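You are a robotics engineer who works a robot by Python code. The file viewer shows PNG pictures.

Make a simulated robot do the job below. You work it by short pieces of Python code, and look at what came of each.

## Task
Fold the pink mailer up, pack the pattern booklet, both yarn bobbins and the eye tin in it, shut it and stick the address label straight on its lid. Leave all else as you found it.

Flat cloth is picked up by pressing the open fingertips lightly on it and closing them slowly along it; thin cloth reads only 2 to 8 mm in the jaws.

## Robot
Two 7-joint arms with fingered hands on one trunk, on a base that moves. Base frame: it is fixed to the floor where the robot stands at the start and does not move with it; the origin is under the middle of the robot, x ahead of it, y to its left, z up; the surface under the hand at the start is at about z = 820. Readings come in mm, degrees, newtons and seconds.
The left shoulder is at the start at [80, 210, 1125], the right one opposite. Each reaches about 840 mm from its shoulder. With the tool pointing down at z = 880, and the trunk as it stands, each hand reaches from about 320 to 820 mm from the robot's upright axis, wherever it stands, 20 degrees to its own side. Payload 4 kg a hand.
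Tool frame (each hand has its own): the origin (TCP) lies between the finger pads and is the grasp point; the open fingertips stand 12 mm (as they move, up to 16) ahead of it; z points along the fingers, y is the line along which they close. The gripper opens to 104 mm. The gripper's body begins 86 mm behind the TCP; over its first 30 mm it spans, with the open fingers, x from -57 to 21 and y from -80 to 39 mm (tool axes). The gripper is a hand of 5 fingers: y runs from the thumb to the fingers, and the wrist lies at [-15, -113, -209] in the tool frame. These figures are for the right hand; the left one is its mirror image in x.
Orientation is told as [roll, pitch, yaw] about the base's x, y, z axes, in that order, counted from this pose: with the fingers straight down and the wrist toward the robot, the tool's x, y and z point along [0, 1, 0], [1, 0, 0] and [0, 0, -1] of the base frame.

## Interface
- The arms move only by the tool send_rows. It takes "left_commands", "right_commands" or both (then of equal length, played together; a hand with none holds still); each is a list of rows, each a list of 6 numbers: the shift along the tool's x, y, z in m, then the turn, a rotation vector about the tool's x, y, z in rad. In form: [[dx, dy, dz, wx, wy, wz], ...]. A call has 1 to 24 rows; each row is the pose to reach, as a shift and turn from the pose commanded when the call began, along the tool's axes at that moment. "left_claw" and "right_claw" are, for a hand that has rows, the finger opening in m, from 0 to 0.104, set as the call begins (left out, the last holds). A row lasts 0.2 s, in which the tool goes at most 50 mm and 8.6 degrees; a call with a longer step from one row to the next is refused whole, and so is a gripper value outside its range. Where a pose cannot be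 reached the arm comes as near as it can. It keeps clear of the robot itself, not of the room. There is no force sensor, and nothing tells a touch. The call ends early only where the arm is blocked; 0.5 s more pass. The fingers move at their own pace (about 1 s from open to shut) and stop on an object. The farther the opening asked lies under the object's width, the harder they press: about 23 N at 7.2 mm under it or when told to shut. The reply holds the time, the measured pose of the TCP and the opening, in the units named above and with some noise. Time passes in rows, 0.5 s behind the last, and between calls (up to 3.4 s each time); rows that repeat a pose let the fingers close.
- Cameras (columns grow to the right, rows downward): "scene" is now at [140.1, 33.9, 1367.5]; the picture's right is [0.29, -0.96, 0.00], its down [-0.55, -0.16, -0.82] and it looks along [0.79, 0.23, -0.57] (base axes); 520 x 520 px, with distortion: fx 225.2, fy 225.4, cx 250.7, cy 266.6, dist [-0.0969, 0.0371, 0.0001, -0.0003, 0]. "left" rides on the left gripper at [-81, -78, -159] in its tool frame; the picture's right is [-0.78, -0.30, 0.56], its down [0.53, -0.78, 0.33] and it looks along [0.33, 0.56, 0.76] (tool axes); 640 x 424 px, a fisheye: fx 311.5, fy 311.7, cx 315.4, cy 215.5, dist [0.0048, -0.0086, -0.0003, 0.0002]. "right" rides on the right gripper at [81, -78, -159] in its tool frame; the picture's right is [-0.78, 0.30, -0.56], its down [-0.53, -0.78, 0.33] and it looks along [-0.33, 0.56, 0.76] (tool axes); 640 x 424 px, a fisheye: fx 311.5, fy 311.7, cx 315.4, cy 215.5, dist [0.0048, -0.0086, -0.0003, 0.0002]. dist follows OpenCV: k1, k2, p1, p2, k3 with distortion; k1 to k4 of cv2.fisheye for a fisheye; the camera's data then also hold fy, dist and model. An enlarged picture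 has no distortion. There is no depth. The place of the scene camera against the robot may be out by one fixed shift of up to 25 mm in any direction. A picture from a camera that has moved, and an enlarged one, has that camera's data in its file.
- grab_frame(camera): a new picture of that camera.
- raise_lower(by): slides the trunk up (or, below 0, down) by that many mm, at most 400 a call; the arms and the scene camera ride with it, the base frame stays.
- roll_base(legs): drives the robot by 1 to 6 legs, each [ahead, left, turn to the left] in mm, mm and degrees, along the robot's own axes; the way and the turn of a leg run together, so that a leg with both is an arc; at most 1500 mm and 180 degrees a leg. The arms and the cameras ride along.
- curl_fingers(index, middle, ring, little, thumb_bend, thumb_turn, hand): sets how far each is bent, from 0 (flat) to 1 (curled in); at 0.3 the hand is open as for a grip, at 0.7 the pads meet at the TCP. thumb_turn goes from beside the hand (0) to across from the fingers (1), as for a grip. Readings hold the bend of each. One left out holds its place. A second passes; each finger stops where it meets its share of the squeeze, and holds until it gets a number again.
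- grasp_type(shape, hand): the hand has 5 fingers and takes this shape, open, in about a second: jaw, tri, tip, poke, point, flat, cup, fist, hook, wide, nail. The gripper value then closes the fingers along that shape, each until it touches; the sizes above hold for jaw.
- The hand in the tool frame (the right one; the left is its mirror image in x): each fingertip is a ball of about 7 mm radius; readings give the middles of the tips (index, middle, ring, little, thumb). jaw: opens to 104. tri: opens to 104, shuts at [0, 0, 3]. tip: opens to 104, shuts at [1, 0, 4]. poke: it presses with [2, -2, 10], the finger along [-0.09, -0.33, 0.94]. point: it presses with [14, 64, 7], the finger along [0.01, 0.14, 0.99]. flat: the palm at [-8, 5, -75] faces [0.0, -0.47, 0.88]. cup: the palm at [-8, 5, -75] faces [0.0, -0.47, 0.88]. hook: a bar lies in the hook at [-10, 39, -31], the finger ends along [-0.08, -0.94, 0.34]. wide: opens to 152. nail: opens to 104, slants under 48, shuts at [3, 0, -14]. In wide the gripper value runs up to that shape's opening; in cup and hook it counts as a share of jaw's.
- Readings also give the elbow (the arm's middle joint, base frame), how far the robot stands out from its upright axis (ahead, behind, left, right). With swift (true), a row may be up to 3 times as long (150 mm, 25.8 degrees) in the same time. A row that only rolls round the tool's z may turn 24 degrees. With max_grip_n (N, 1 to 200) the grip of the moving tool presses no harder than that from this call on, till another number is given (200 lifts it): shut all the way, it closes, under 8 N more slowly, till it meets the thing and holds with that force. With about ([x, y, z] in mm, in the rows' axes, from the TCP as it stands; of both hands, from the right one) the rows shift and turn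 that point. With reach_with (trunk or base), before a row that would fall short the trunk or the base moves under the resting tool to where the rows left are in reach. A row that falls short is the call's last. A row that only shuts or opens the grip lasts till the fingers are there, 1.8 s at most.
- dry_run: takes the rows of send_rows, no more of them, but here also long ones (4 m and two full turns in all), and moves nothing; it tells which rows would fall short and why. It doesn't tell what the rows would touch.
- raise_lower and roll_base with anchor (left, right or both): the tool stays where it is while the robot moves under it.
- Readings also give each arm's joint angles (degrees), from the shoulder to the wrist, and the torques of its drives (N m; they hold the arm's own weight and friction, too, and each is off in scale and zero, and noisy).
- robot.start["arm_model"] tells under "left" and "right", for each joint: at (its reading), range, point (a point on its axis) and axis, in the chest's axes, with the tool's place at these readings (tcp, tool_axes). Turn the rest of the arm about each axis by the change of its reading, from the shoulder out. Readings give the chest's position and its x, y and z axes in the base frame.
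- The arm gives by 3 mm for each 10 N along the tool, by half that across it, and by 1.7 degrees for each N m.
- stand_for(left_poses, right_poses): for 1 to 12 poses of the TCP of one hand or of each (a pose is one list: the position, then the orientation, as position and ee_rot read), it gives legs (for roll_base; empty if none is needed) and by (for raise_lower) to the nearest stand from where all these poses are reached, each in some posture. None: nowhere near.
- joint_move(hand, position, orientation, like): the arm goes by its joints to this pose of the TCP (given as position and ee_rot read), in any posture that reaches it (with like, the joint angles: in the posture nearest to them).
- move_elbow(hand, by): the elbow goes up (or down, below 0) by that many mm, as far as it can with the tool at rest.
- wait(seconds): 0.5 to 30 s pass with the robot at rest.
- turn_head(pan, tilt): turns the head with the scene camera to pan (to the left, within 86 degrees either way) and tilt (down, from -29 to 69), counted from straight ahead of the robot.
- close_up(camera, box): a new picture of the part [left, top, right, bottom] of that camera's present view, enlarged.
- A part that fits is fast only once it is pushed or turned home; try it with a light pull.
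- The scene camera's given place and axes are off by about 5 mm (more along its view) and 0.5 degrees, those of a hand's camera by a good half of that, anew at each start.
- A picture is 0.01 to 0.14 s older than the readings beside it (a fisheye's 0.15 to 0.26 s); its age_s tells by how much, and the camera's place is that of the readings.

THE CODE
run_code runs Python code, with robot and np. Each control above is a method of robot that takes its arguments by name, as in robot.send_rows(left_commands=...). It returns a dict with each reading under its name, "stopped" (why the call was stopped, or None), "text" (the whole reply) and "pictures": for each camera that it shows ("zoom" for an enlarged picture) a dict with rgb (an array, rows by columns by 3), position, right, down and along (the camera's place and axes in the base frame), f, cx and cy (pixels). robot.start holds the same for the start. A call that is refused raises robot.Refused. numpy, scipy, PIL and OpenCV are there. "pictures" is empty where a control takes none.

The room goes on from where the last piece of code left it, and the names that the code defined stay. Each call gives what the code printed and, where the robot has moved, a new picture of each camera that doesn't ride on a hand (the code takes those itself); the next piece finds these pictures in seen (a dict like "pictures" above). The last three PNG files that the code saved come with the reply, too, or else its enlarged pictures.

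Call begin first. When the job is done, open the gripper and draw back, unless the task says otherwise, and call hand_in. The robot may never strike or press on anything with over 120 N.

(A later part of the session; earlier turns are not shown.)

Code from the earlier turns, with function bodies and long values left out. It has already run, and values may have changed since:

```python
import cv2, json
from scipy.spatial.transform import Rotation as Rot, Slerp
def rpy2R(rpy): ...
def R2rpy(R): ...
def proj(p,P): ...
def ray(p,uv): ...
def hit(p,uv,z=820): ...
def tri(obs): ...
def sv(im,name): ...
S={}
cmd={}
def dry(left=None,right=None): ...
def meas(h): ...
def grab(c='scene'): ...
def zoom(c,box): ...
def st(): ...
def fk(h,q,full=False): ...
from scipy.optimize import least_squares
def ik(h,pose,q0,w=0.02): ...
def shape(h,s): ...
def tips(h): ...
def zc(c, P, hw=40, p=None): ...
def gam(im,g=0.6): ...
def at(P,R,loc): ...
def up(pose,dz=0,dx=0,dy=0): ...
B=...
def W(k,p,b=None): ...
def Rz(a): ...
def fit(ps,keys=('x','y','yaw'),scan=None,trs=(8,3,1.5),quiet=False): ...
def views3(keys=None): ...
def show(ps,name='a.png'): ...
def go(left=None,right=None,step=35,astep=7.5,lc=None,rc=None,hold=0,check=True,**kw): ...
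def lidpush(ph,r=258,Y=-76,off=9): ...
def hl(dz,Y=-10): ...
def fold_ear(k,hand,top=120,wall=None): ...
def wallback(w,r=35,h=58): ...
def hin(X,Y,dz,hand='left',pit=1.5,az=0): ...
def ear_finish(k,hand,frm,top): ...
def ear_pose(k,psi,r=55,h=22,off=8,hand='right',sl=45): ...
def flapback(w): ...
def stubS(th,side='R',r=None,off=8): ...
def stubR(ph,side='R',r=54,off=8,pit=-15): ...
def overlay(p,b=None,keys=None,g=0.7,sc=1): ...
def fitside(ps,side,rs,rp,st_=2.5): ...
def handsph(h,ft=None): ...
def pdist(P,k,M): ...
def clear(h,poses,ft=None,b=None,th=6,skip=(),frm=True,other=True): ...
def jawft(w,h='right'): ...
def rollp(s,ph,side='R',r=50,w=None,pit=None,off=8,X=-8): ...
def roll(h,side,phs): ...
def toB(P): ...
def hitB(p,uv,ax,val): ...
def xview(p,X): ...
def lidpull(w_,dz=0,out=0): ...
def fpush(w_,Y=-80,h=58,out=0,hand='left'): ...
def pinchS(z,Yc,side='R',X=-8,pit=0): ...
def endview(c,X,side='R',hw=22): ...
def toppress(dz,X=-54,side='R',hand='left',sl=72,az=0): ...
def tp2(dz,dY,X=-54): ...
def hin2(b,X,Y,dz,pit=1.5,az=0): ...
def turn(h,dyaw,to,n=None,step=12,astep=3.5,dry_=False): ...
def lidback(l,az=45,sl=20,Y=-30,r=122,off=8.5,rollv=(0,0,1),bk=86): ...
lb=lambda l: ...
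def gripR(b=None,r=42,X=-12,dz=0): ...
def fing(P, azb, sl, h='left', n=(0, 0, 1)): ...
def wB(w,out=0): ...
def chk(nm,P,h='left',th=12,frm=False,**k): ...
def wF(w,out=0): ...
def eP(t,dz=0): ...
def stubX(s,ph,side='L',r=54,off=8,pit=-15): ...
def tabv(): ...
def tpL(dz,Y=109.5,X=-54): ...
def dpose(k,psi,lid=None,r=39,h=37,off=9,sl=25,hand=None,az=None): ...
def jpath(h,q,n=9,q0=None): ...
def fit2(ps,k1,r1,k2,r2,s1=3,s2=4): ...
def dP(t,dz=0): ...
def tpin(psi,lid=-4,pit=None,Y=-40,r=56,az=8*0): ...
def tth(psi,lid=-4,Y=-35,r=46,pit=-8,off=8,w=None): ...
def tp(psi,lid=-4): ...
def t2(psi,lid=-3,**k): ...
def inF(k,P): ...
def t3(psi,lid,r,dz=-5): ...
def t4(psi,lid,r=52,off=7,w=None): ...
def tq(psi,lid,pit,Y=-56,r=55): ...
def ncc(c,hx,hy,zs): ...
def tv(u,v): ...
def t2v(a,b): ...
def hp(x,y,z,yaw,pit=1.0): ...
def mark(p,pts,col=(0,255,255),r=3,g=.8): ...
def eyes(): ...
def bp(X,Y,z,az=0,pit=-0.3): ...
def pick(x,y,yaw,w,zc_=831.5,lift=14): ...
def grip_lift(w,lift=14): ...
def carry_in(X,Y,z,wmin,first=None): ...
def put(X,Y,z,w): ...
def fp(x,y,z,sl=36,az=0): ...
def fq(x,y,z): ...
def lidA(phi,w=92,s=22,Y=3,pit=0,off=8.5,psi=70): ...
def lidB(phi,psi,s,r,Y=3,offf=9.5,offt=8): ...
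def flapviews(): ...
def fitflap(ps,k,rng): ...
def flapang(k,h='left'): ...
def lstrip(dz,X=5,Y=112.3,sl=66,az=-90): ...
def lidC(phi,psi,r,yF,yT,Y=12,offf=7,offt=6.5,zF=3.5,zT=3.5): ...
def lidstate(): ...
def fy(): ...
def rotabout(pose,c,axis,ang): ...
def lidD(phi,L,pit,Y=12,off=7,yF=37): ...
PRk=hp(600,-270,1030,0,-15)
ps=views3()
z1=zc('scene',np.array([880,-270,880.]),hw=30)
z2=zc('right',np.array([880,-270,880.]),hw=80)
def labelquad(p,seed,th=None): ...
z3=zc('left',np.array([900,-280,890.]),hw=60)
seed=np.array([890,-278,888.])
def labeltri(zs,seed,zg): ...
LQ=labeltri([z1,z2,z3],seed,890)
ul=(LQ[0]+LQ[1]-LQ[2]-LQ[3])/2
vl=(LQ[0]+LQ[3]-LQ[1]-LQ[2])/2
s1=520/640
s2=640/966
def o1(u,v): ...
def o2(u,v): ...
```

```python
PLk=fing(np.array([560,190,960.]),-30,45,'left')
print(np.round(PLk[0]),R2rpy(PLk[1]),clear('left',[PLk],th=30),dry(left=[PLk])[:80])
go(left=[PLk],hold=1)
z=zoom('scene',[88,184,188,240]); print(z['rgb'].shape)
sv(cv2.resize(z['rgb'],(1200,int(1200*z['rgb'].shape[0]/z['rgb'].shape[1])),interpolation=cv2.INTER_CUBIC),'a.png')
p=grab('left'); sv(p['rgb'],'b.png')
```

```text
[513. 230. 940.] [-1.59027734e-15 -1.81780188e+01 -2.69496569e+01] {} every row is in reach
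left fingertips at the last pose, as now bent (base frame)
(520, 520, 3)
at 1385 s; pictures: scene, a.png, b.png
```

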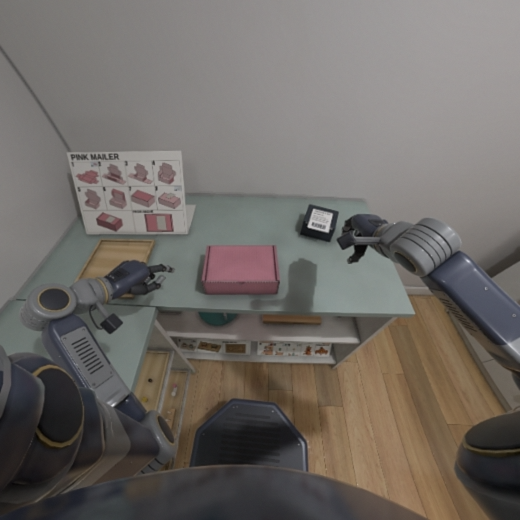

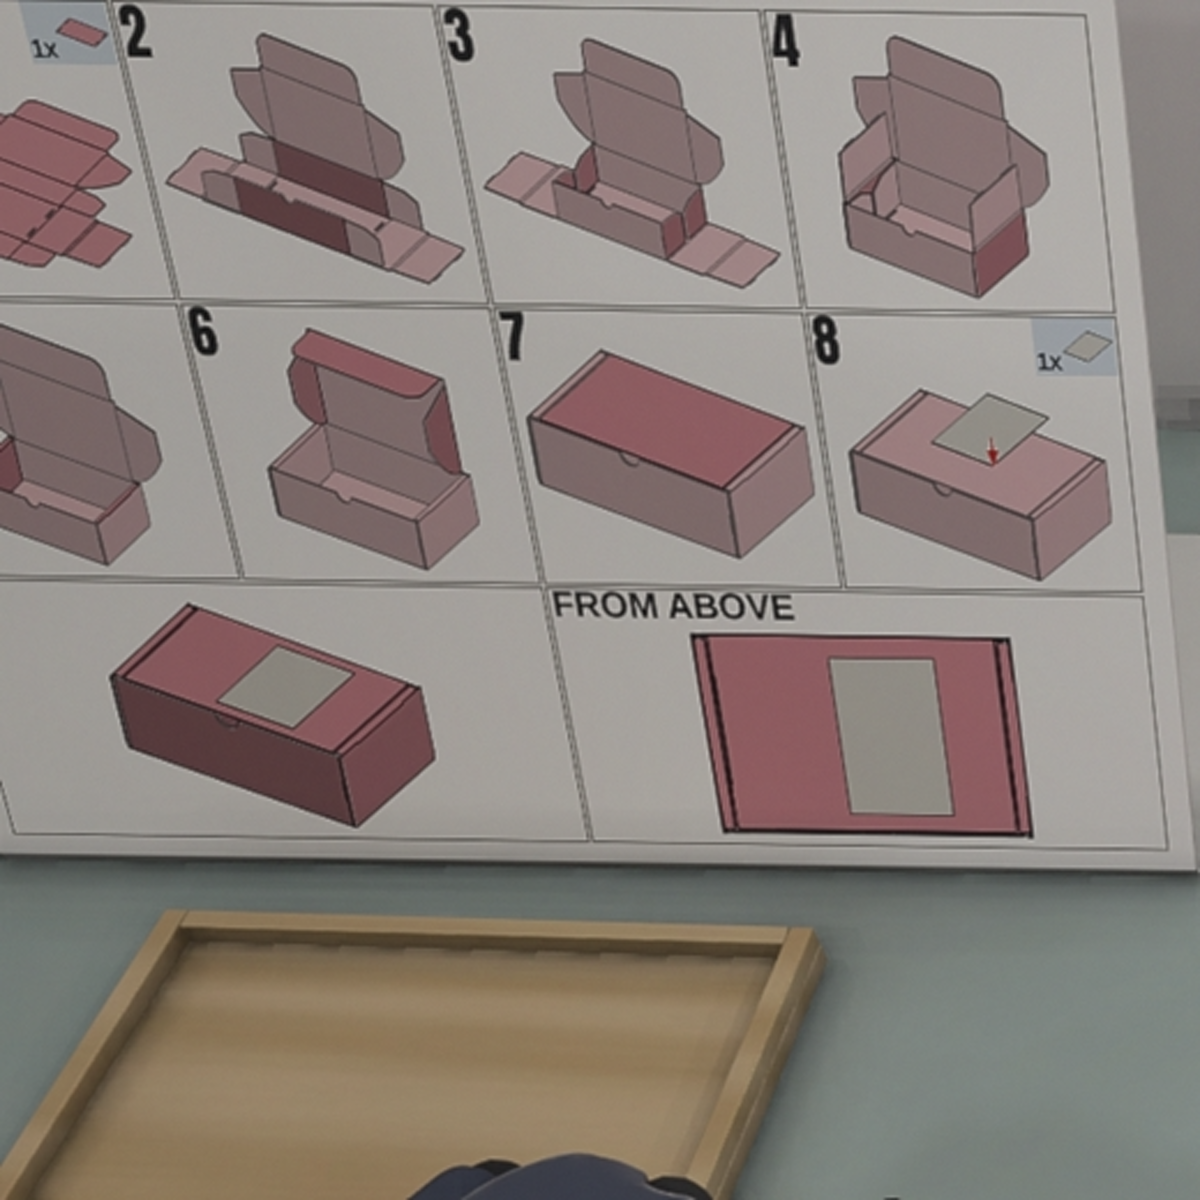

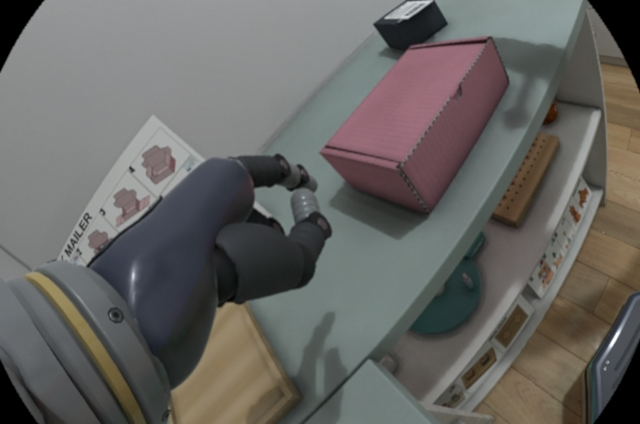

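```python
Hc=cv2.getPerspectiveTransform(np.float32([(692,634),(1009,638),(1032,836),(724,831)]),np.float32([(73,115),(73,-115),(-73,-115),(-73,115)]))
print(cv2.perspectiveTransform(np.float32([[(829,658),(933,659),(954,816),(851,814)]]),Hc)[0].round(1))
shape('right','tri'); go(rc=30,hold=4); print(S['right_fingertips'])
LY=-18.76; LE=(LQ[2]+LQ[3])/2; LE[2]=894.0
def Ry(a): return Rot.from_euler('y',a,degrees=True).as_matrix()
def pickpose(tilt,sw,depth=12,side=0,dz=0):
    R=Rz(LY)@rpy2R([0,-(90-tilt),0])@Ry(sw)
    u=Rz(LY)@np.array([1.,0,0]); v=Rz(LY)@np.array([0,1.,0])
    return at(LE+u*depth+v*side+[0,0,-7.2+dz],R,(0,-7.5,3))
for tilt in (25,30):
  for sw in (0,15,25):
    p=pickpose(tilt,sw); print(tilt,sw,p[0].round(),R2rpy(p[1]).round(),'wrist',(p[1]@[-15,-113,-209]+p[0]).round(),'cam',(p[1]@[81,-78,-159]+p[0]).round(),clear('right',[p],frm=False,th=40),dry(right=[p])[:120].split('\n')[0])
```

```text
[[ 56.9  17.6]
 [ 57.2 -58.1]
 [-58.8 -58.8]
 [-58.5  17.8]]
[[8.5, 22.3, 3.4], [-9.4, 22.2, 3.7], [-25.0, -6.5, -55.4], [-35.9, -8.4, -62.2], [0.8, -23.2, 3.2]]
25 0 [ 820. -256.  895.] [  0. -65. -19.] wrist [ 591. -194.  881.] cam [ 678. -123.  891.] {'Bk': (23, 'cam', 0), 'eFR': (8, 'cam', 0), 'eBR': (-6, 'cam', 0), 'lid': (1, 'cam', 0), 'dR': (1, 'cam', 0), 'sR': (-10, 'cam', 0), 'aR': (-10, 'cam', 0), 'bR': (-3, 'cam', 0), 'table': (15, 'wrist', 0)} every row is in reach
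25 15 [ 820. -257.  895.] [ 15. -65. -19.] wrist [ 583. -249.  876.] cam [ 651. -160.  898.] {'eFR': (32, 'cam', 0), 'eBR': (35, 'cam', 0), 'lid': (38, 'cam', 0), 'dR': (38, 'cam', 0), 'sR': (27, 'cam', 0), 'aR': (27, 'cam', 0), 'bR': (34, 'cam', 0), 'table': (10, 'wrist', 0)} every row is in reach
25 25 [ 820. -257.  895.] [ 25. -65. -19.] wrist [ 585. -285.  870.] cam [ 638. -189.  899.] {'table': (4, 'wrist', 0)} every row is in reach
30 0 [ 821. -256.  895.] [  0. -60. -19.] wrist [ 591. -194.  901.] cam [ 679. -123.  907.] {'Bk': (23, 'cam', 0), 'eFR': (17, 'cam', 0), 'eBR': (0, 'cam', 0), 'lid': (4, 'cam', 0), 'dR': (4, 'cam', 0), 'sR': (-6, 'cam', 0), 'aR': (-6, 'cam', 0), 'bR': (0, 'cam', 0), 'table': (35, 'wrist', 0)} every row is in reach
30 15 [ 820. -257.  895.] [ 15. -60. -19.] wrist [ 583. -249.  896.] cam [ 652. -161.  914.] {'eFR': (39, 'cam', 0), 'sR': (31, 'cam', 0), 'aR': (31, 'cam', 0), 'bR': (37, 'cam', 0), 'table': (30, 'wrist', 0)} every row is in reach
30 25 [ 820. -258.  895.] [ 25. -60. -19.] wrist [ 584. -285.  888.] cam [ 639. -190.  916.] {'table': (22, 'wrist', 0)} every row is in reach
at 1388 s; pictures: scene
```

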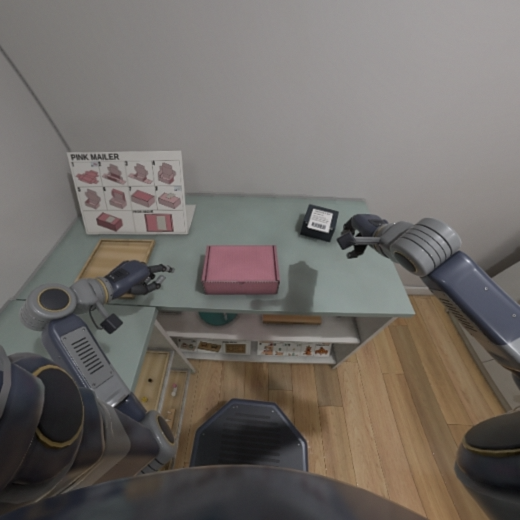

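```python
G=pickpose(30,15); uL=Rz(LY)@np.array([1.,0,0])
pre=(G[0]-uL*45+[0,0,4],G[1]); pre2=(G[0]-uL*70+[0,0,70],G[1])
print(clear('right',[pre2,pre],th=40)); print(dry(right=[pre2,pre,G])[:100])
go(right=[pre2],hold=1); st()
q,e=ik('right',G,S['right_joint angles']); P_,R_,pts,_=fk('right',q,True); print(q.round(),e,pts.round())
```

```text
{'sR': (17, 'cam', 1), 'aR': (17, 'cam', 1), 'F': (26, 'cam', 1), 'eFR': (21, 'cam', 1), 'bR': (23, 'cam', 1), 'lid': (28, 'cam', 1), 'dR': (28, 'cam', 1), 'tuck': (36, 'cam', 1), 'table': (34, 'wrist', 1)}
every row is in reach
right fingertips at the last pose, as now bent (base frame): [[863.0, -133.0, 
left [510.9 229.3 939.2] [  0.1 -18.5 -27.3] w 96.1 point err [-2.2 -0.6 -1. ] 0.5 q [37, 1, 8, 119, 50, -92, -54] elb [178. 154. 934.]
right [ 753.3 -235.3  964. ] [ 15.  -59.7 -19. ] w 29.2 tri err [-0.9 -0.7 -0.7] 0.4 q [41, 24, -68, 79, -85, -31, 114] elb [ 240. -349.  957.]
[ 25.  39. -72.  47. -95. -41. 147.] 0.019395182214424354 [[ 167. -256. 1304.]
 [ 167. -256. 1234.]
 [ 218. -283. 1164.]
 [ 322. -360.  998.]
 [ 406. -315.  975.]
 [ 582. -249.  896.]
 [ 651. -257.  905.]]
at 1390 s; pictures: scene
```

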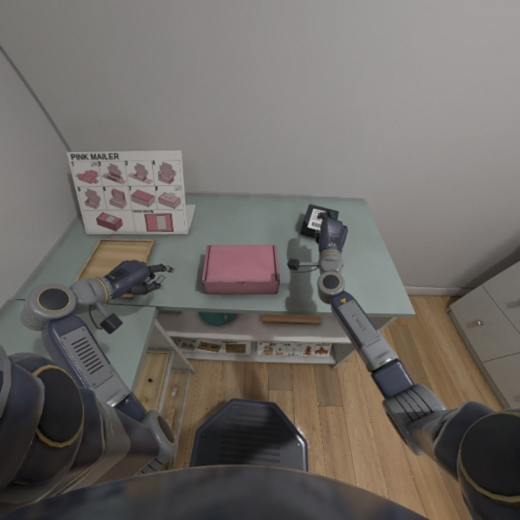

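```python
pre=(G[0]+[-40,3,2],G[1])
print(clear('right',[pre],th=40))
go(right=[pre],step=15,hold=1); st()
def labviews(P,hs=26,hr=90,hl=45,name='a.png'):
    z1=zc('scene',P,hw=hs); z2=zc('right',P,hw=hr); z3=zc('left',P,hw=hl)
    sv(np.hstack([cv2.resize(gam(z['rgb']),(560,560)) for z in (z1,z2,z3)]),name); return z1,z2,z3
zs=labviews(LE+uL*20)
print(tips('right').round(1)); print([( (t-LE)@uL, (t-LE)[2]) for t in tips('right')[[0,1,4]]])
```

```text
{'sR': (26, 'cam', 0), 'aR': (26, 'cam', 0), 'F': (36, 'cam', 0), 'eFR': (31, 'cam', 0), 'bR': (33, 'cam', 0), 'lid': (38, 'cam', 0), 'dR': (38, 'cam', 0), 'table': (32, 'wrist', 0)}
left [511.1 229.1 939.2] [  0.1 -18.5 -27.3] w 96.1 point err [-2.  -0.8 -1. ] 0.5 q [37, 1, 8, 119, 50, -92, -54] elb [178. 154. 934.]
right [ 779.4 -254.5  898.3] [ 15.  -59.7 -18.9] w 29.2 tri err [-1.1 -0.4  1.6] 0.3 q [35, 31, -73, 60, -98, -38, 140] elb [ 271. -361.  975.]
[[ 793.8 -249.9  917. ]
 [ 792.2 -267.5  914.4]
 [ 725.4 -276.7  916.4]
 [ 717.4 -287.   916.7]
 [ 771.2 -250.   876.8]]
[(np.float64(-14.333352635058414), np.float64(23.0067190295066)), (np.float64(-10.17569147291462), np.float64(20.436772290826866)), (np.float64(-35.753724128359046), np.float64(-17.1857877259597))]
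at 1392 s; pictures: scene, a.png
```

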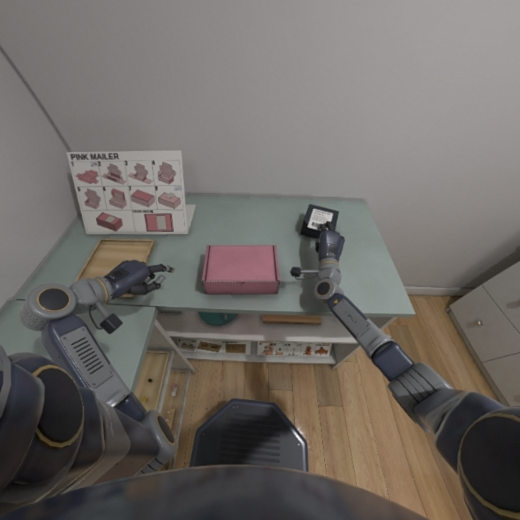

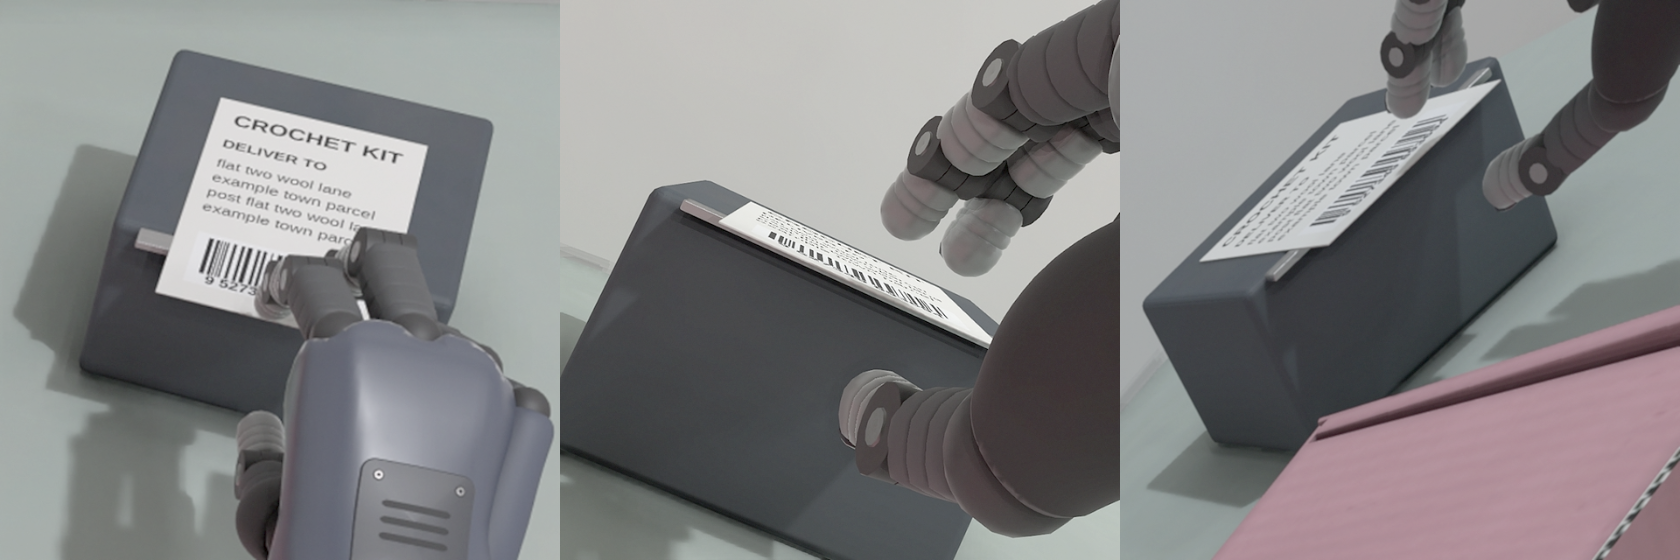

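```python
z2=zs[1]; print(z2['rgb'].shape,(proj(z2,LQ)*560/640+[560,0]).round(1))
v=ray(z2,np.array([718-560,222])*640/560); o=z2['position']; t=(LQ[3]-o)@v; print(o+v*t-LQ[3])
Gc=(G[0]+[1,0,-1.5],G[1])
go(right=[Gc],step=8,hold=1); st()
zs=labviews(LE+uL*15,hs=20,hr=70,hl=35)
print([( round((t-LE)@uL,1), round((t-LE)[2],1)) for t in tips('right')[[0,1,4]]])
```

```text
(640, 640, 3) [[743.4 195.9]
 [932.1 283.5]
 [996.2 342.3]
 [708.1 211.3]]
[-0.94438562 -2.98976085 -1.31831919]
left [510.9 229.2 939.3] [  0.1 -18.5 -27.3] w 96.1 point err [-2.2 -0.7 -0.9] 0.5 q [37, 1, 8, 120, 50, -92, -54] elb [178. 154. 934.]
right [ 821.3 -257.5  893.9] [ 15.  -59.7 -19. ] w 29.2 tri err [-0.2 -0.4  0.7] 0.4 q [25, 39, -70, 47, -96, -40, 146] elb [ 320. -355.  996.]
[(np.float64(26.3), np.float64(18.6)), (np.float64(30.4), np.float64(16.0)), (np.float64(4.9), np.float64(-21.6))]
at 1393 s; pictures: scene, a.png
```

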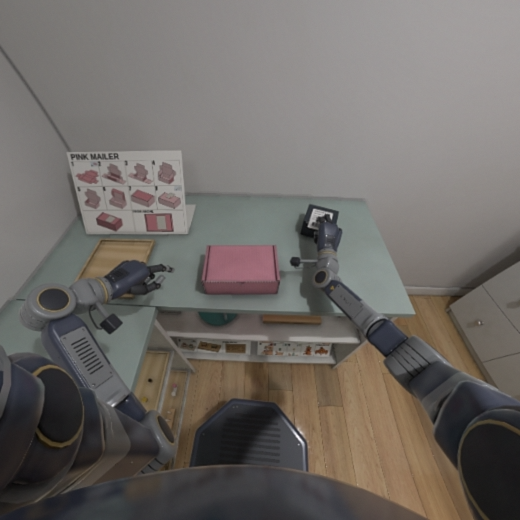

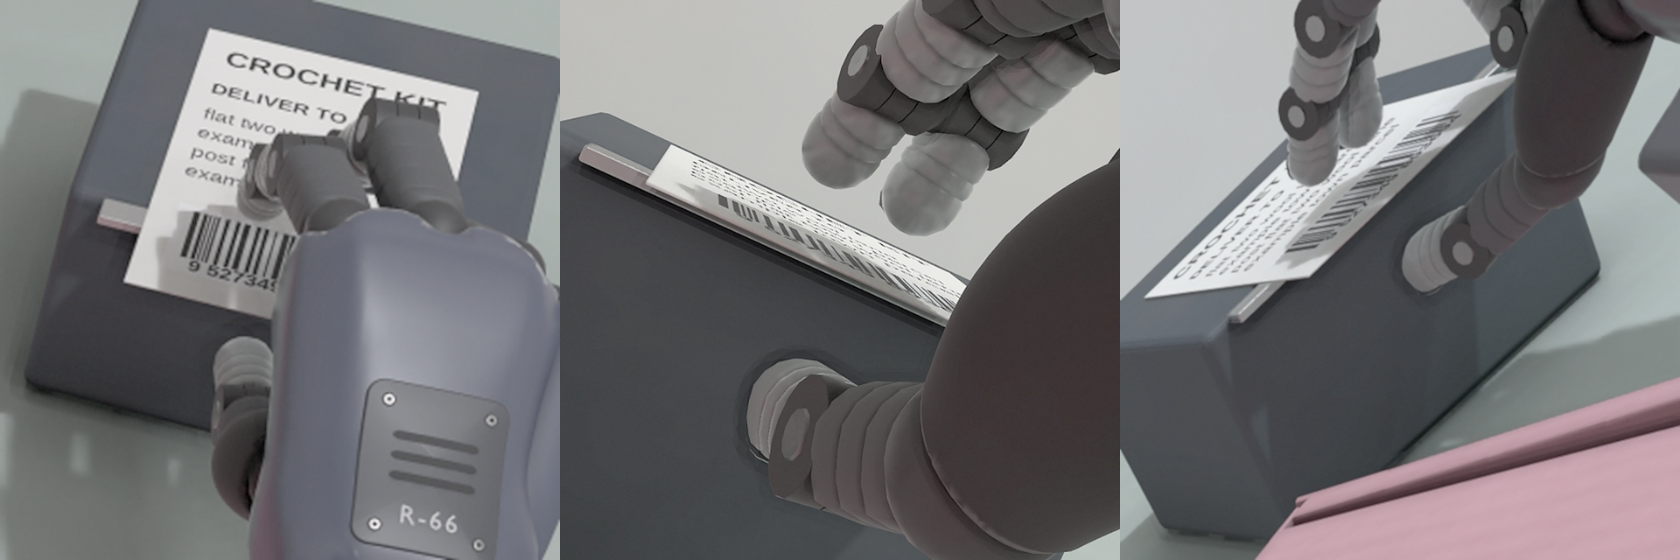

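```python
go(rc=12,hold=3,max_grip_n=12)
print([( round((t-LE)@uL,1), round((t-LE)[2],1)) for t in tips('right')[[0,1,4]]])
go(rc=0,hold=6,max_grip_n=12); st()
zs=labviews(LE+uL*30,hs=22,hr=70,hl=38)
print([( round((t-LE)@uL,1), round((t-LE)[2],1)) for t in tips('right')[[0,1,4]]],S['right_fingertips'])
```

```text
[(np.float64(21.7), np.float64(10.1)), (np.float64(26.0), np.float64(7.7)), (np.float64(9.5), np.float64(-13.5))]
left [511.  229.1 939.3] [  0.1 -18.5 -27.3] w 96.1 point err [-2.1 -0.8 -0.9] 0.5 q [37, 1, 8, 119, 50, -92, -54] elb [178. 154. 934.]
right [ 822.1 -257.1  895.1] [ 15.  -60.3 -19. ] w 2.6 tri err [0.6 0.  1.9] 0.4 q [25, 39, -70, 47, -96, -40, 147] elb [ 316. -358.  994.]
[(np.float64(19.1), np.float64(6.2)), (np.float64(23.9), np.float64(9.1)), (np.float64(13.7), np.float64(-4.8))] [[10.7, 6.6, 4.1], [-8.3, 11.5, 1.9], [-25.0, -6.7, -63.4], [-37.4, -5.7, -69.2], [0.1, -5.6, 2.1]]
at 1397 s; pictures: scene, a.png
```

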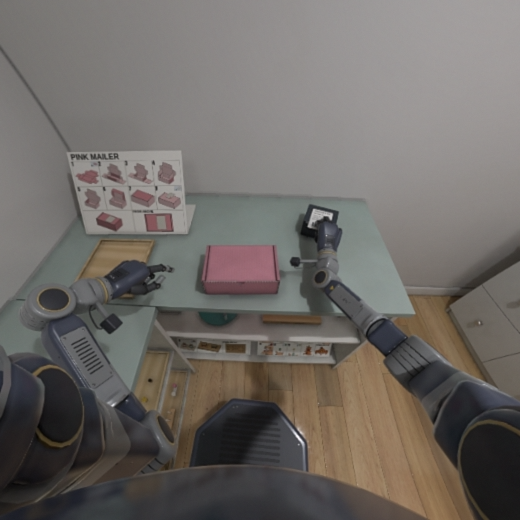

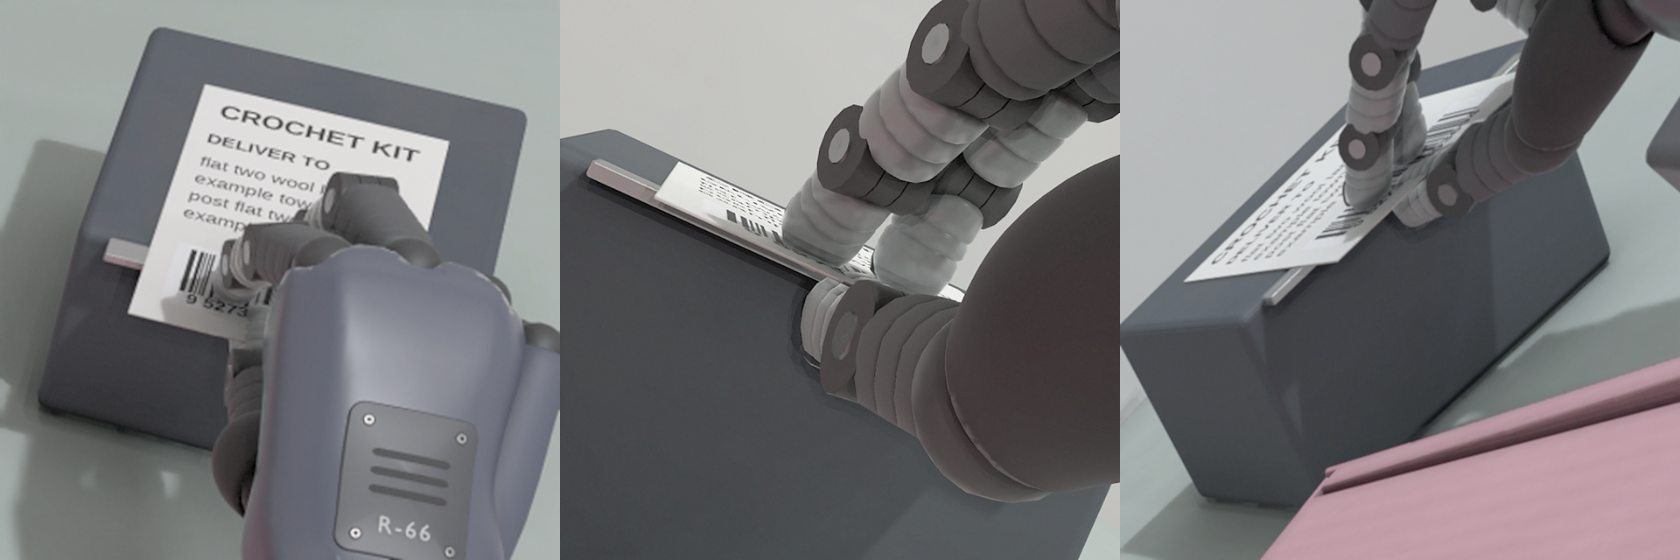

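```python
go(right=[(cmd['right'][0]+[0,0,15]+uL*1,cmd['right'][1])],step=3,hold=2); st()
zs=labviews(LE+uL*40+[0,0,8],hs=24,hr=80,hl=40)
print([( round((t-LE)@uL,1), round((t-LE)[2],1)) for t in tips('right')[[0,1,4]]],S['right_fingertips'])
```

```text
left [511.  229.2 939.3] [  0.1 -18.5 -27.3] w 96.1 point err [-2.1 -0.7 -0.9] 0.5 q [37, 1, 8, 119, 50, -92, -54] elb [178. 154. 934.]
right [ 822.6 -259.2  909.3] [ 14.9 -59.7 -19. ] w 2.1 tri err [ 0.2 -1.8  1.1] 0.4 q [27, 39, -69, 50, -95, -38, 143] elb [ 318. -359.  994.]
[(np.float64(20.2), np.float64(19.6)), (np.float64(24.4), np.float64(19.2)), (np.float64(15.2), np.float64(9.8))] [[9.2, 5.8, 4.0], [-9.7, 7.7, 3.0], [-24.4, -4.4, -65.7], [-37.2, -6.7, -70.2], [-0.5, -5.1, 2.1]]
at 1399 s; pictures: scene, a.png
```

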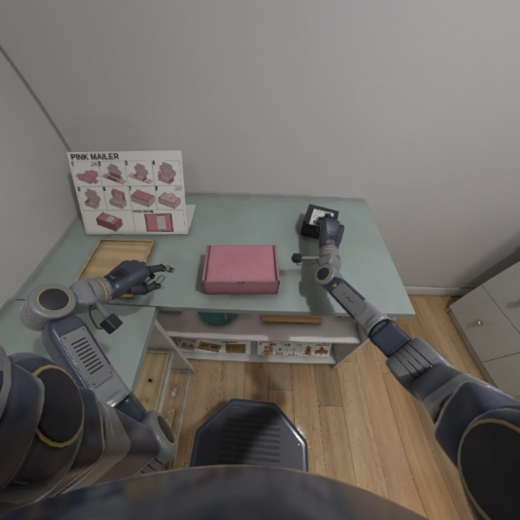

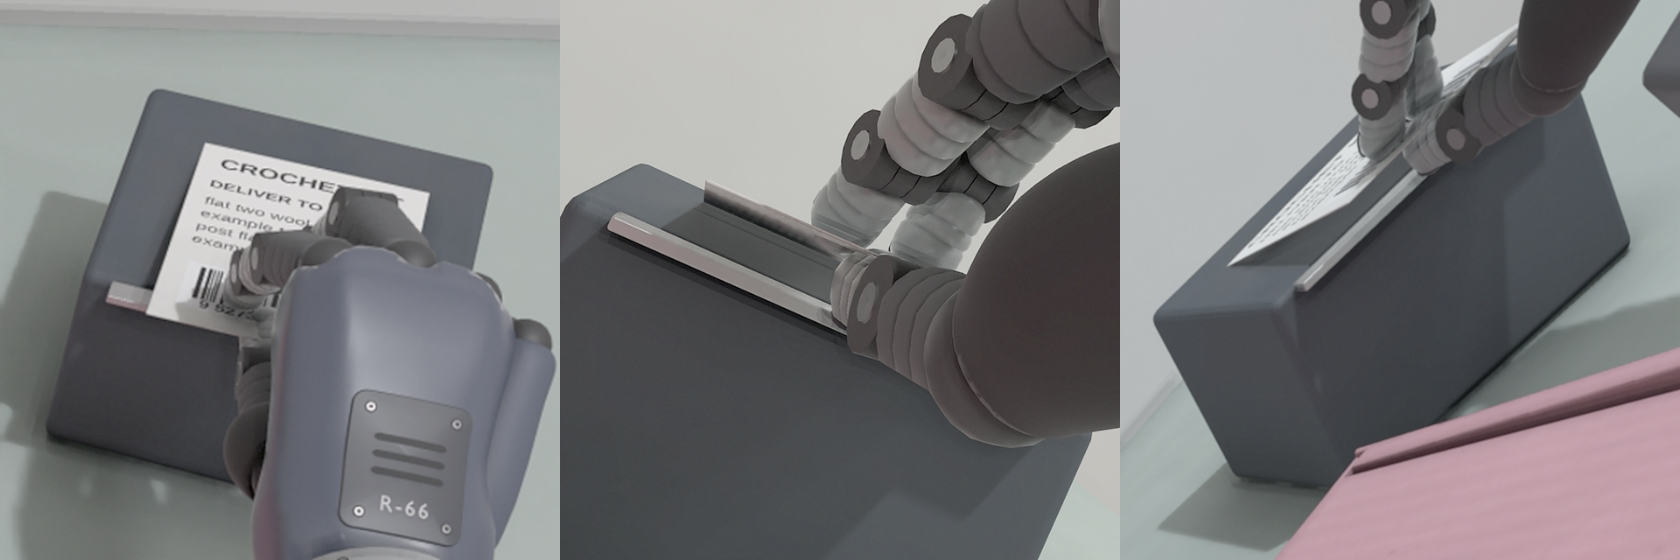

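```python
go(right=[(cmd['right'][0]+[0,0,25]+uL*5,cmd['right'][1])],step=4,hold=2); st()
zs=labviews(LE+uL*50+[0,0,22],hs=26,hr=110,hl=44)
print(S['right_fingertips'])
```

```text
left [511.  229.2 939.3] [  0.1 -18.5 -27.3] w 96.1 point err [-2.1 -0.7 -0.9] 0.5 q [37, 1, 8, 120, 50, -92, -54] elb [178. 154. 934.]
right [ 828.5 -259.3  933. ] [ 14.8 -59.7 -18.9] w 1.9 tri err [ 1.3 -0.3 -0.2] 0.4 q [28, 39, -67, 55, -91, -35, 137] elb [ 314. -363.  995.]
[[9.0, 4.8, 3.6], [-9.7, 7.7, 3.0], [-24.4, -4.4, -65.7], [-37.2, -6.7, -70.2], [-0.5, -5.1, 2.1]]
at 1401 s; pictures: scene, a.png
```

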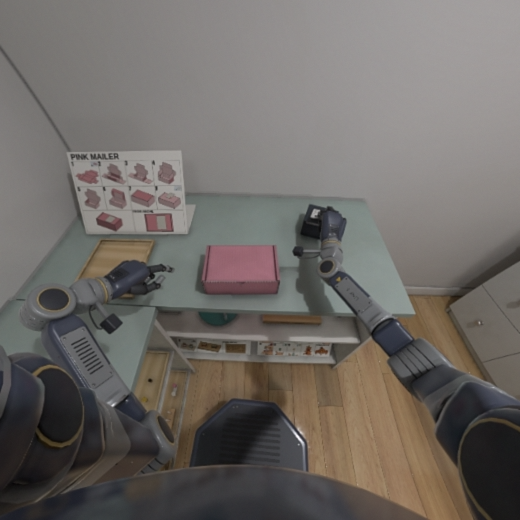

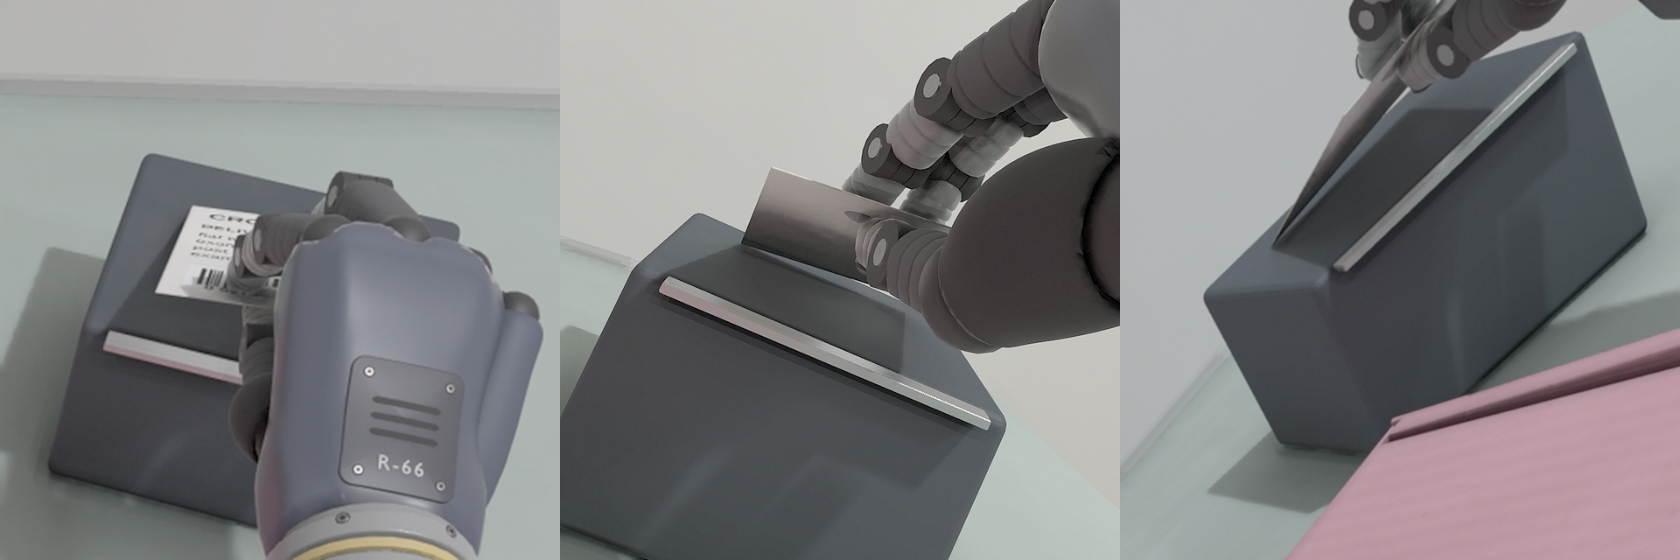

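```python
go(right=[(cmd['right'][0]+[0,0,20]+uL*6,cmd['right'][1]),(cmd['right'][0]+[0,0,55]+uL*0,cmd['right'][1])],step=5,hold=2); st()
m=meas('right'); Pc=m[0]+m[1]@[-10,0,45]
zs=labviews(Pc,hs=30,hr=120,hl=50)
print(S['right_fingertips'])
```

```text
left [511.  229.2 939.3] [  0.1 -18.5 -27.3] w 96.1 point err [-2.1 -0.7 -0.9] 0.5 q [37, 1, 8, 120, 50, -92, -54] elb [178. 154. 934.]
right [ 829.5 -260.6  987.2] [ 14.8 -59.7 -18.9] w 1.4 tri err [ 2.3 -1.5 -1. ] 0.4 q [29, 39, -61, 64, -79, -29, 119] elb [ 311. -363.  994.]
[[10.2, 5.4, 4.3], [-8.5, 8.3, 3.3], [-24.4, -4.4, -65.7], [-37.2, -6.7, -70.2], [-0.6, -4.0, 1.8]]
at 1404 s; pictures: scene, a.png
```

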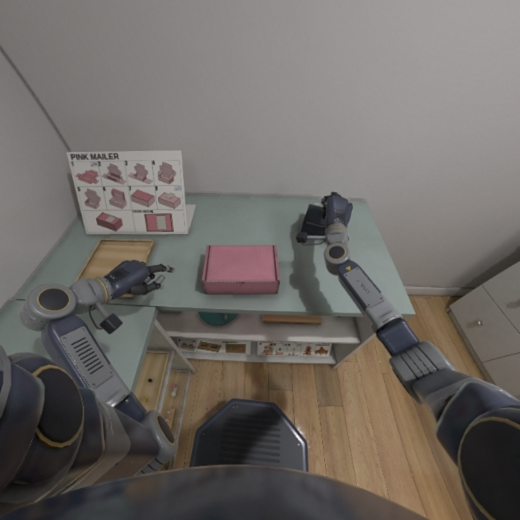

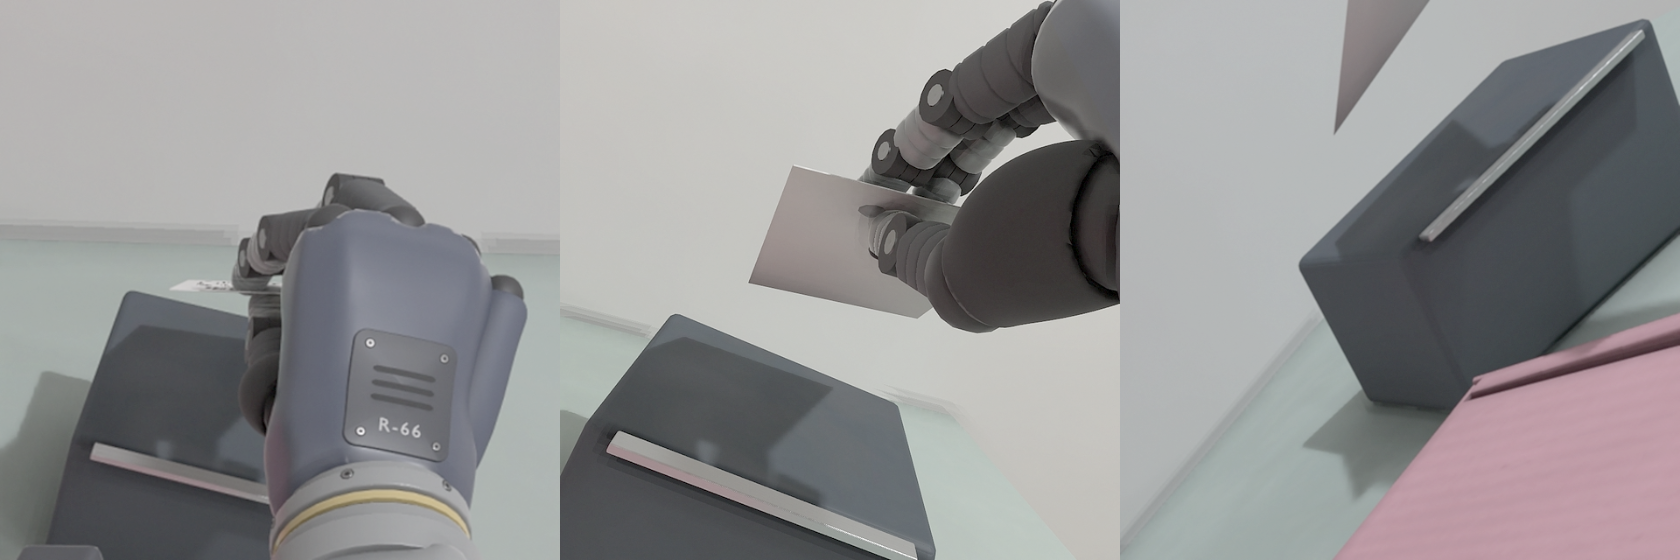

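```python
LC=np.array([[57.5,38,0],[57.5,-38,0],[-57.5,-38,0],[-57.5,38,0]],float) # far-left, far-right, near-right, near-left
def fitlabel(obs,T0,m=None,wp=0.3):
    # obs: (picture, corner index, uv); T0=(P,R) world guess
    def f(x):
        R=Rot.from_rotvec(x[3:]).as_matrix()@T0[1]; P=T0[0]+x[:3]; C=LC@R.T+P; r=[]
        for p,i,uv in obs:
            v=ray(p,np.array(uv,float)); d=C[i]-p['position']; r+=list(np.cross(d,v))
        if m is not None: r.append(wp*((m[0]+m[1]@[0,1.3,2.8]-P)@R[:,2]))
        return np.array(r)
    s=least_squares(f,np.zeros(6),x_scale=[1,1,1,.01,.01,.01]); x=s.x
    T=(T0[0]+x[:3],Rot.from_rotvec(x[3:]).as_matrix()@T0[1])
    print('res',[round(float(np.linalg.norm(s.fun[3*i:3*i+3])),1) for i in range(len(obs))],np.round(s.fun[-1],1))
    return T
k1=520/560; k2=640/560
obs=[(zs[1],3,np.array([792-560,166])*k2),(zs[1],0,np.array([749-560,283])*k2),(zs[1],1,np.array([919-560,318])*k2),(zs[0],3,np.array([171,289])*k1),(zs[0],0,np.array([185,281])*k1),(zs[2],0,np.array([1335-1120,134])*k2)]
R0=Rz(LY)@Ry(34); T=fitlabel(obs,(m[0]+R0@[42,0,0],R0),m)
print(T[0].round(1),Rot.from_matrix(T[1]).as_euler('xyz',degrees=True).round(1))
LT=(m[1].T@(T[0]-m[0]),m[1].T@T[1]); print((LC@LT[1].T+LT[0]).round(1))
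print('TCP in label',(T[1].T@(m[0]-T[0])).round(1),[(T[1].T@(t-T[0])).round(1) for t in tips('right')[[0,1,4]]])
```

```text
res [0.9, 1.4, 2.5, 0.5, 2.3, 2.1] 0.1
[ 864.4 -274.4  965.2] [-12.   32.3 -20.8]
[[  6.8  -9.5 107. ]
 [-64.9   5.1  86.4]
 [-32.5   9.2 -23.9]
 [ 39.2  -5.3  -3.3]]
TCP in label [-43.5   0.9  -1.3] [array([-42.3,   0.7,  11. ]), array([-53.3,   8.3,  -2.5]), array([-44.1,  -3.2,  -2.9])]
at 1404 s; pictures: none, as the robot has not moved
```

```python
print(S['right_fingertips']); tt=tips('right'); print(tt.round(1)); m=meas('right'); print(m[0].round(1),m[1].round(3))
print(T[1].round(3)); print(((tt-T[0])@T[1]).round(1))
print(LT[1].round(3))
```

```text
[[10.2, 5.4, 4.3], [-8.5, 8.3, 3.3], [-24.4, -4.4, -65.7], [-37.2, -6.7, -70.2], [-0.6, -4.0, 1.8]]
[[ 837.3 -261.   996.7]
 [ 822.9 -250.6  990.1]
 [ 840.2 -238.7  921.3]
 [ 831.1 -234.5  911.9]
 [ 827.1 -264.3  986.9]]
[ 829.5 -260.6  987.2] [[ 0.835  0.252 -0.489]
 [-0.407  0.881 -0.24 ]
 [ 0.371  0.4    0.838]]
[[ 0.79   0.243  0.563]
 [-0.3    0.954  0.009]
 [-0.535 -0.176  0.826]]
[[-42.3   0.7  11. ]
 [-53.3   8.3  -2.5]
 [ -6.4  35.9 -49.5]
 [ -9.7  39.4 -62.4]
 [-44.1  -3.2  -2.9]]
[[-0.282  0.943  0.174]
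 [-0.036 -0.192  0.981]
 [ 0.959  0.271  0.088]]
at 1404 s; pictures: none, as the robot has not moved
```

```python
R0=np.array([[0,1,0],[1,0,0],[0,0,-1.]])
import types,dis
used={}
def names(co):
    s={i.argval for i in dis.get_instructions(co) if i.opname=='LOAD_GLOBAL'}
    for c_ in co.co_consts:
        if isinstance(c_,types.CodeType): s|=names(c_)
    return s
for nm_ in 'upd cmd sync meas st tips shape Pz hp bp rpy2R R2rpy Rz at up xf Rfn fing go dry jm fk ik grab zoom zc zw big views3 proj ray hit tri overlay show fit clear handsph frames W toB dense rel dist interp conv corr _conv cost prep setvis pdist chest gam sv'.split():
    f_=globals().get(nm_)
    if isinstance(f_,types.FunctionType):
        for n_ in names(f_.__code__):
            g_=globals().get(n_)
            if g_ is not None and not callable(g_) and not isinstance(g_,types.ModuleType): used.setdefault(n_,[]).append(nm_)
print({k_:v_[:2] for k_,v_ in used.items()})
st(); tt=tips('right'); print(((tt-T[0])@T[1]).round(1))
```

```text
{'S': ['upd', 'meas'], 'cmd': ['sync', 'st'], 'Q': ['meas', 'st'], 'robot': ['shape', 'go'], 'B': ['bp', 'fing'], 'R0': ['rpy2R', 'R2rpy'], 'FT': ['Rfn'], 'NT': ['Rfn'], 'PT': ['fing'], 'PL': ['fing'], 'AM': ['fk', 'ik'], 'SLOTS': ['overlay'], 'POLY': ['overlay', 'clear'], 'CAL': ['conv'], 'SOFF': ['_conv'], 'SW': ['cost']}
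left [511.  229.2 939.3] [  0.1 -18.5 -27.3] w 96.1 point err [-2.1 -0.7 -0.9] 0.5 q [37, 1, 8, 120, 50, -92, -54] elb [178. 154. 934.]
right [ 829.5 -260.6  987.2] [ 14.8 -59.7 -18.9] w 1.4 tri err [ 2.3 -1.5 -1. ] 0.4 q [29, 39, -61, 64, -79, -29, 119] elb [ 311. -363.  994.]
[[ -42.4   10.6    6.2]
 [ -38.2   -7.9    5.7]
 [ -99.4  -39.1  -15.6]
 [-100.   -52.   -20.5]
 [ -41.4    1.5   -5.2]]
at 1404 s; pictures: none, as the robot has not moved
```

```python
ZL=74.9
def labT(theta,dz=0,dX=0,dY=0,dyaw=0):
    Rw=Rz(B['yaw']+dyaw)@Ry(theta); far=W('base',(56.7+dX,-20.4+dY,ZL+dz))
    return (far-Rw@[57.5,0,0],Rw)
def handfor(Tl):
    Rh=Tl[1]@LT[1].T; return (Tl[0]-Rh@LT[0],Rh)
for th in (14,17,20,24):
    hp_=handfor(labT(th)); print(th,hp_[0].round(),R2rpy(hp_[1]).round(),'wrist',(hp_[1]@[-15,-113,-209]+hp_[0]).round(),clear('right',[hp_],frm=False,th=25))
PV=[(G[0]+[-60,30,130],cmd['right'][1]),handfor(labT(20,60)),handfor(labT(20,0))]
print(dry(right=PV)[:300])
def lpress(X,Y,dz,az=-60,sl=62): return fing(W('base',(X,Y,ZL+8.3+dz)),az,sl,'left')
for az in (-40,-55,-70):
    lp=lpress(48,-20,3,az); P1,r1,n1=handsph('left'); P2,r2,n2=handsph('right'); hp_=handfor(labT(20))
    X1=P1@lp[1].T+lp[0]; X2=P2@hp_[1].T+hp_[0]; d=np.linalg.norm(X1[:,None]-X2[None],axis=2)-r1[:,None]-r2[None]; i,j=np.unravel_index(d.argmin(),d.shape)
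    Tl=labT(20); Xl=(X1-Tl[0])@Tl[1]; dl=np.linalg.norm(Xl-np.c_[np.clip(Xl[:,0],-57.5,57.5),np.clip(Xl[:,1],-38,38),0*Xl[:,0]],axis=1)-r1; dl[np.isin(n1,['tip0'])]=99
    print(az,lp[0].round(),round(d.min()),n1[i],n2[j],'label',round(dl.min()),n1[dl.argmin()],dry(left=[up(lp,40),lp])[:160].split('\n')[0])
```

```text
14 [608. -11. 919.] [ 58. -74. -40.] wrist [393. -71. 838.] {'F': (-1, 'thb', 0), 'lid': (4, 'thb', 0), 'tuck': (4, 'thb', 0)}
17 [609. -11. 924.] [ 52. -72. -34.] wrist [390. -72. 854.] {'F': (6, 'thb', 0), 'lid': (10, 'thb', 0), 'tuck': (10, 'thb', 0)}
20 [611. -11. 929.] [ 47. -69. -29.] wrist [388. -72. 871.] {'F': (13, 'thb', 0), 'lid': (16, 'thb', 0), 'tuck': (16, 'thb', 0)}
24 [614. -11. 936.] [ 41. -66. -25.] wrist [387. -72. 894.] {'F': (22, 'thb', 0)}
every row is in reach
right fingertips at the last pose, as now bent (base frame): [[609.0, 84.0, 937.0], [616.0, 68.0, 936.0], [559.0, 23.0, 937.0], [558.0, 11.0, 934.0], [608.0, 76.0, 927.0]]
-40 [656.  43. 906.] 29 thb tip0 label 15 tip4 every row is in reach
-55 [670.  52. 906.] 42 thb tip0 label 17 tip4 every row is in reach
-70 [686.  57. 906.] 55 thb tip0 label 19 tip4 every row is in reach
at 1404 s; pictures: scene
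```

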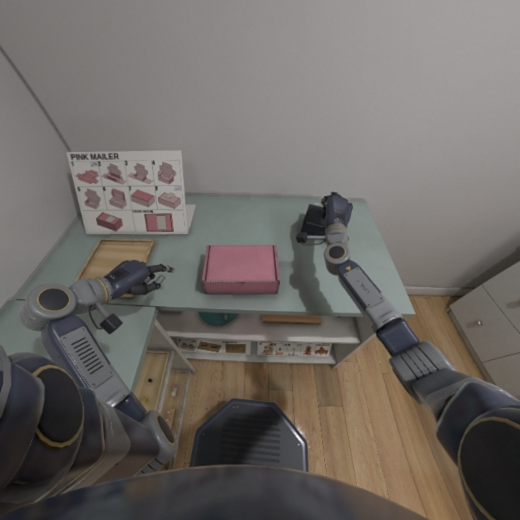

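```python
PV=[(cmd['right'][0]+[-70,20,25],cmd['right'][1]),handfor(labT(20,75)),handfor(labT(20,35))]
print(clear('right',PV,th=30)); print(dry(right=PV)[:60])
go(right=PV[:2],step=22,astep=4); go(right=PV[2:],step=10,hold=1)
lp=lpress(48,50,45,-65)
print(clear('left',[up(cmd['left'],30),lp],th=30))
go(left=[up(cmd['left'],30),lp],hold=1); st()
m=meas('right'); Tl=(m[0]+m[1]@LT[0],m[1]@LT[1])
zs=[zc('scene',Tl[0],hw=26),zc('right',Tl[0],hw=110),zc('left',Tl[0],hw=130)]
def drawlab(z,Tl,col=(0,255,255)):
    im=np.ascontiguousarray(gam(z['rgb'])); uv=proj(z,LC@Tl[1].T+Tl[0])
    for u in uv: cv2.circle(im,(int(round(u[0]*8)),int(round(u[1]*8))),20,col,1,cv2.LINE_AA,3)
    return im
sv(np.hstack([cv2.resize(drawlab(z,Tl),(640,640),interpolation=cv2.INTER_CUBIC) for z in zs]),'a.png')
```

```text
{}
every row is in reach
right fingertips at the last pose, as 
{}
left [676.8 125.1 950.1] [  0.3  -1.3 -62.1] w 96.1 point err [ 0.1 -0.6  2.3] 0.4 q [19, 44, -12, 74, 43, -97, -55] elb [ 373.  223. 1005.]
right [613.   -9.9 967.6] [ 46.7 -68.7 -29.6] w 1.6 tri err [2.  0.8 3.4] 0.4 q [35, 11, -90, 80, -116, -51, 139] elb [ 199. -302.  942.]
at 1412 s; pictures: scene, a.png
```

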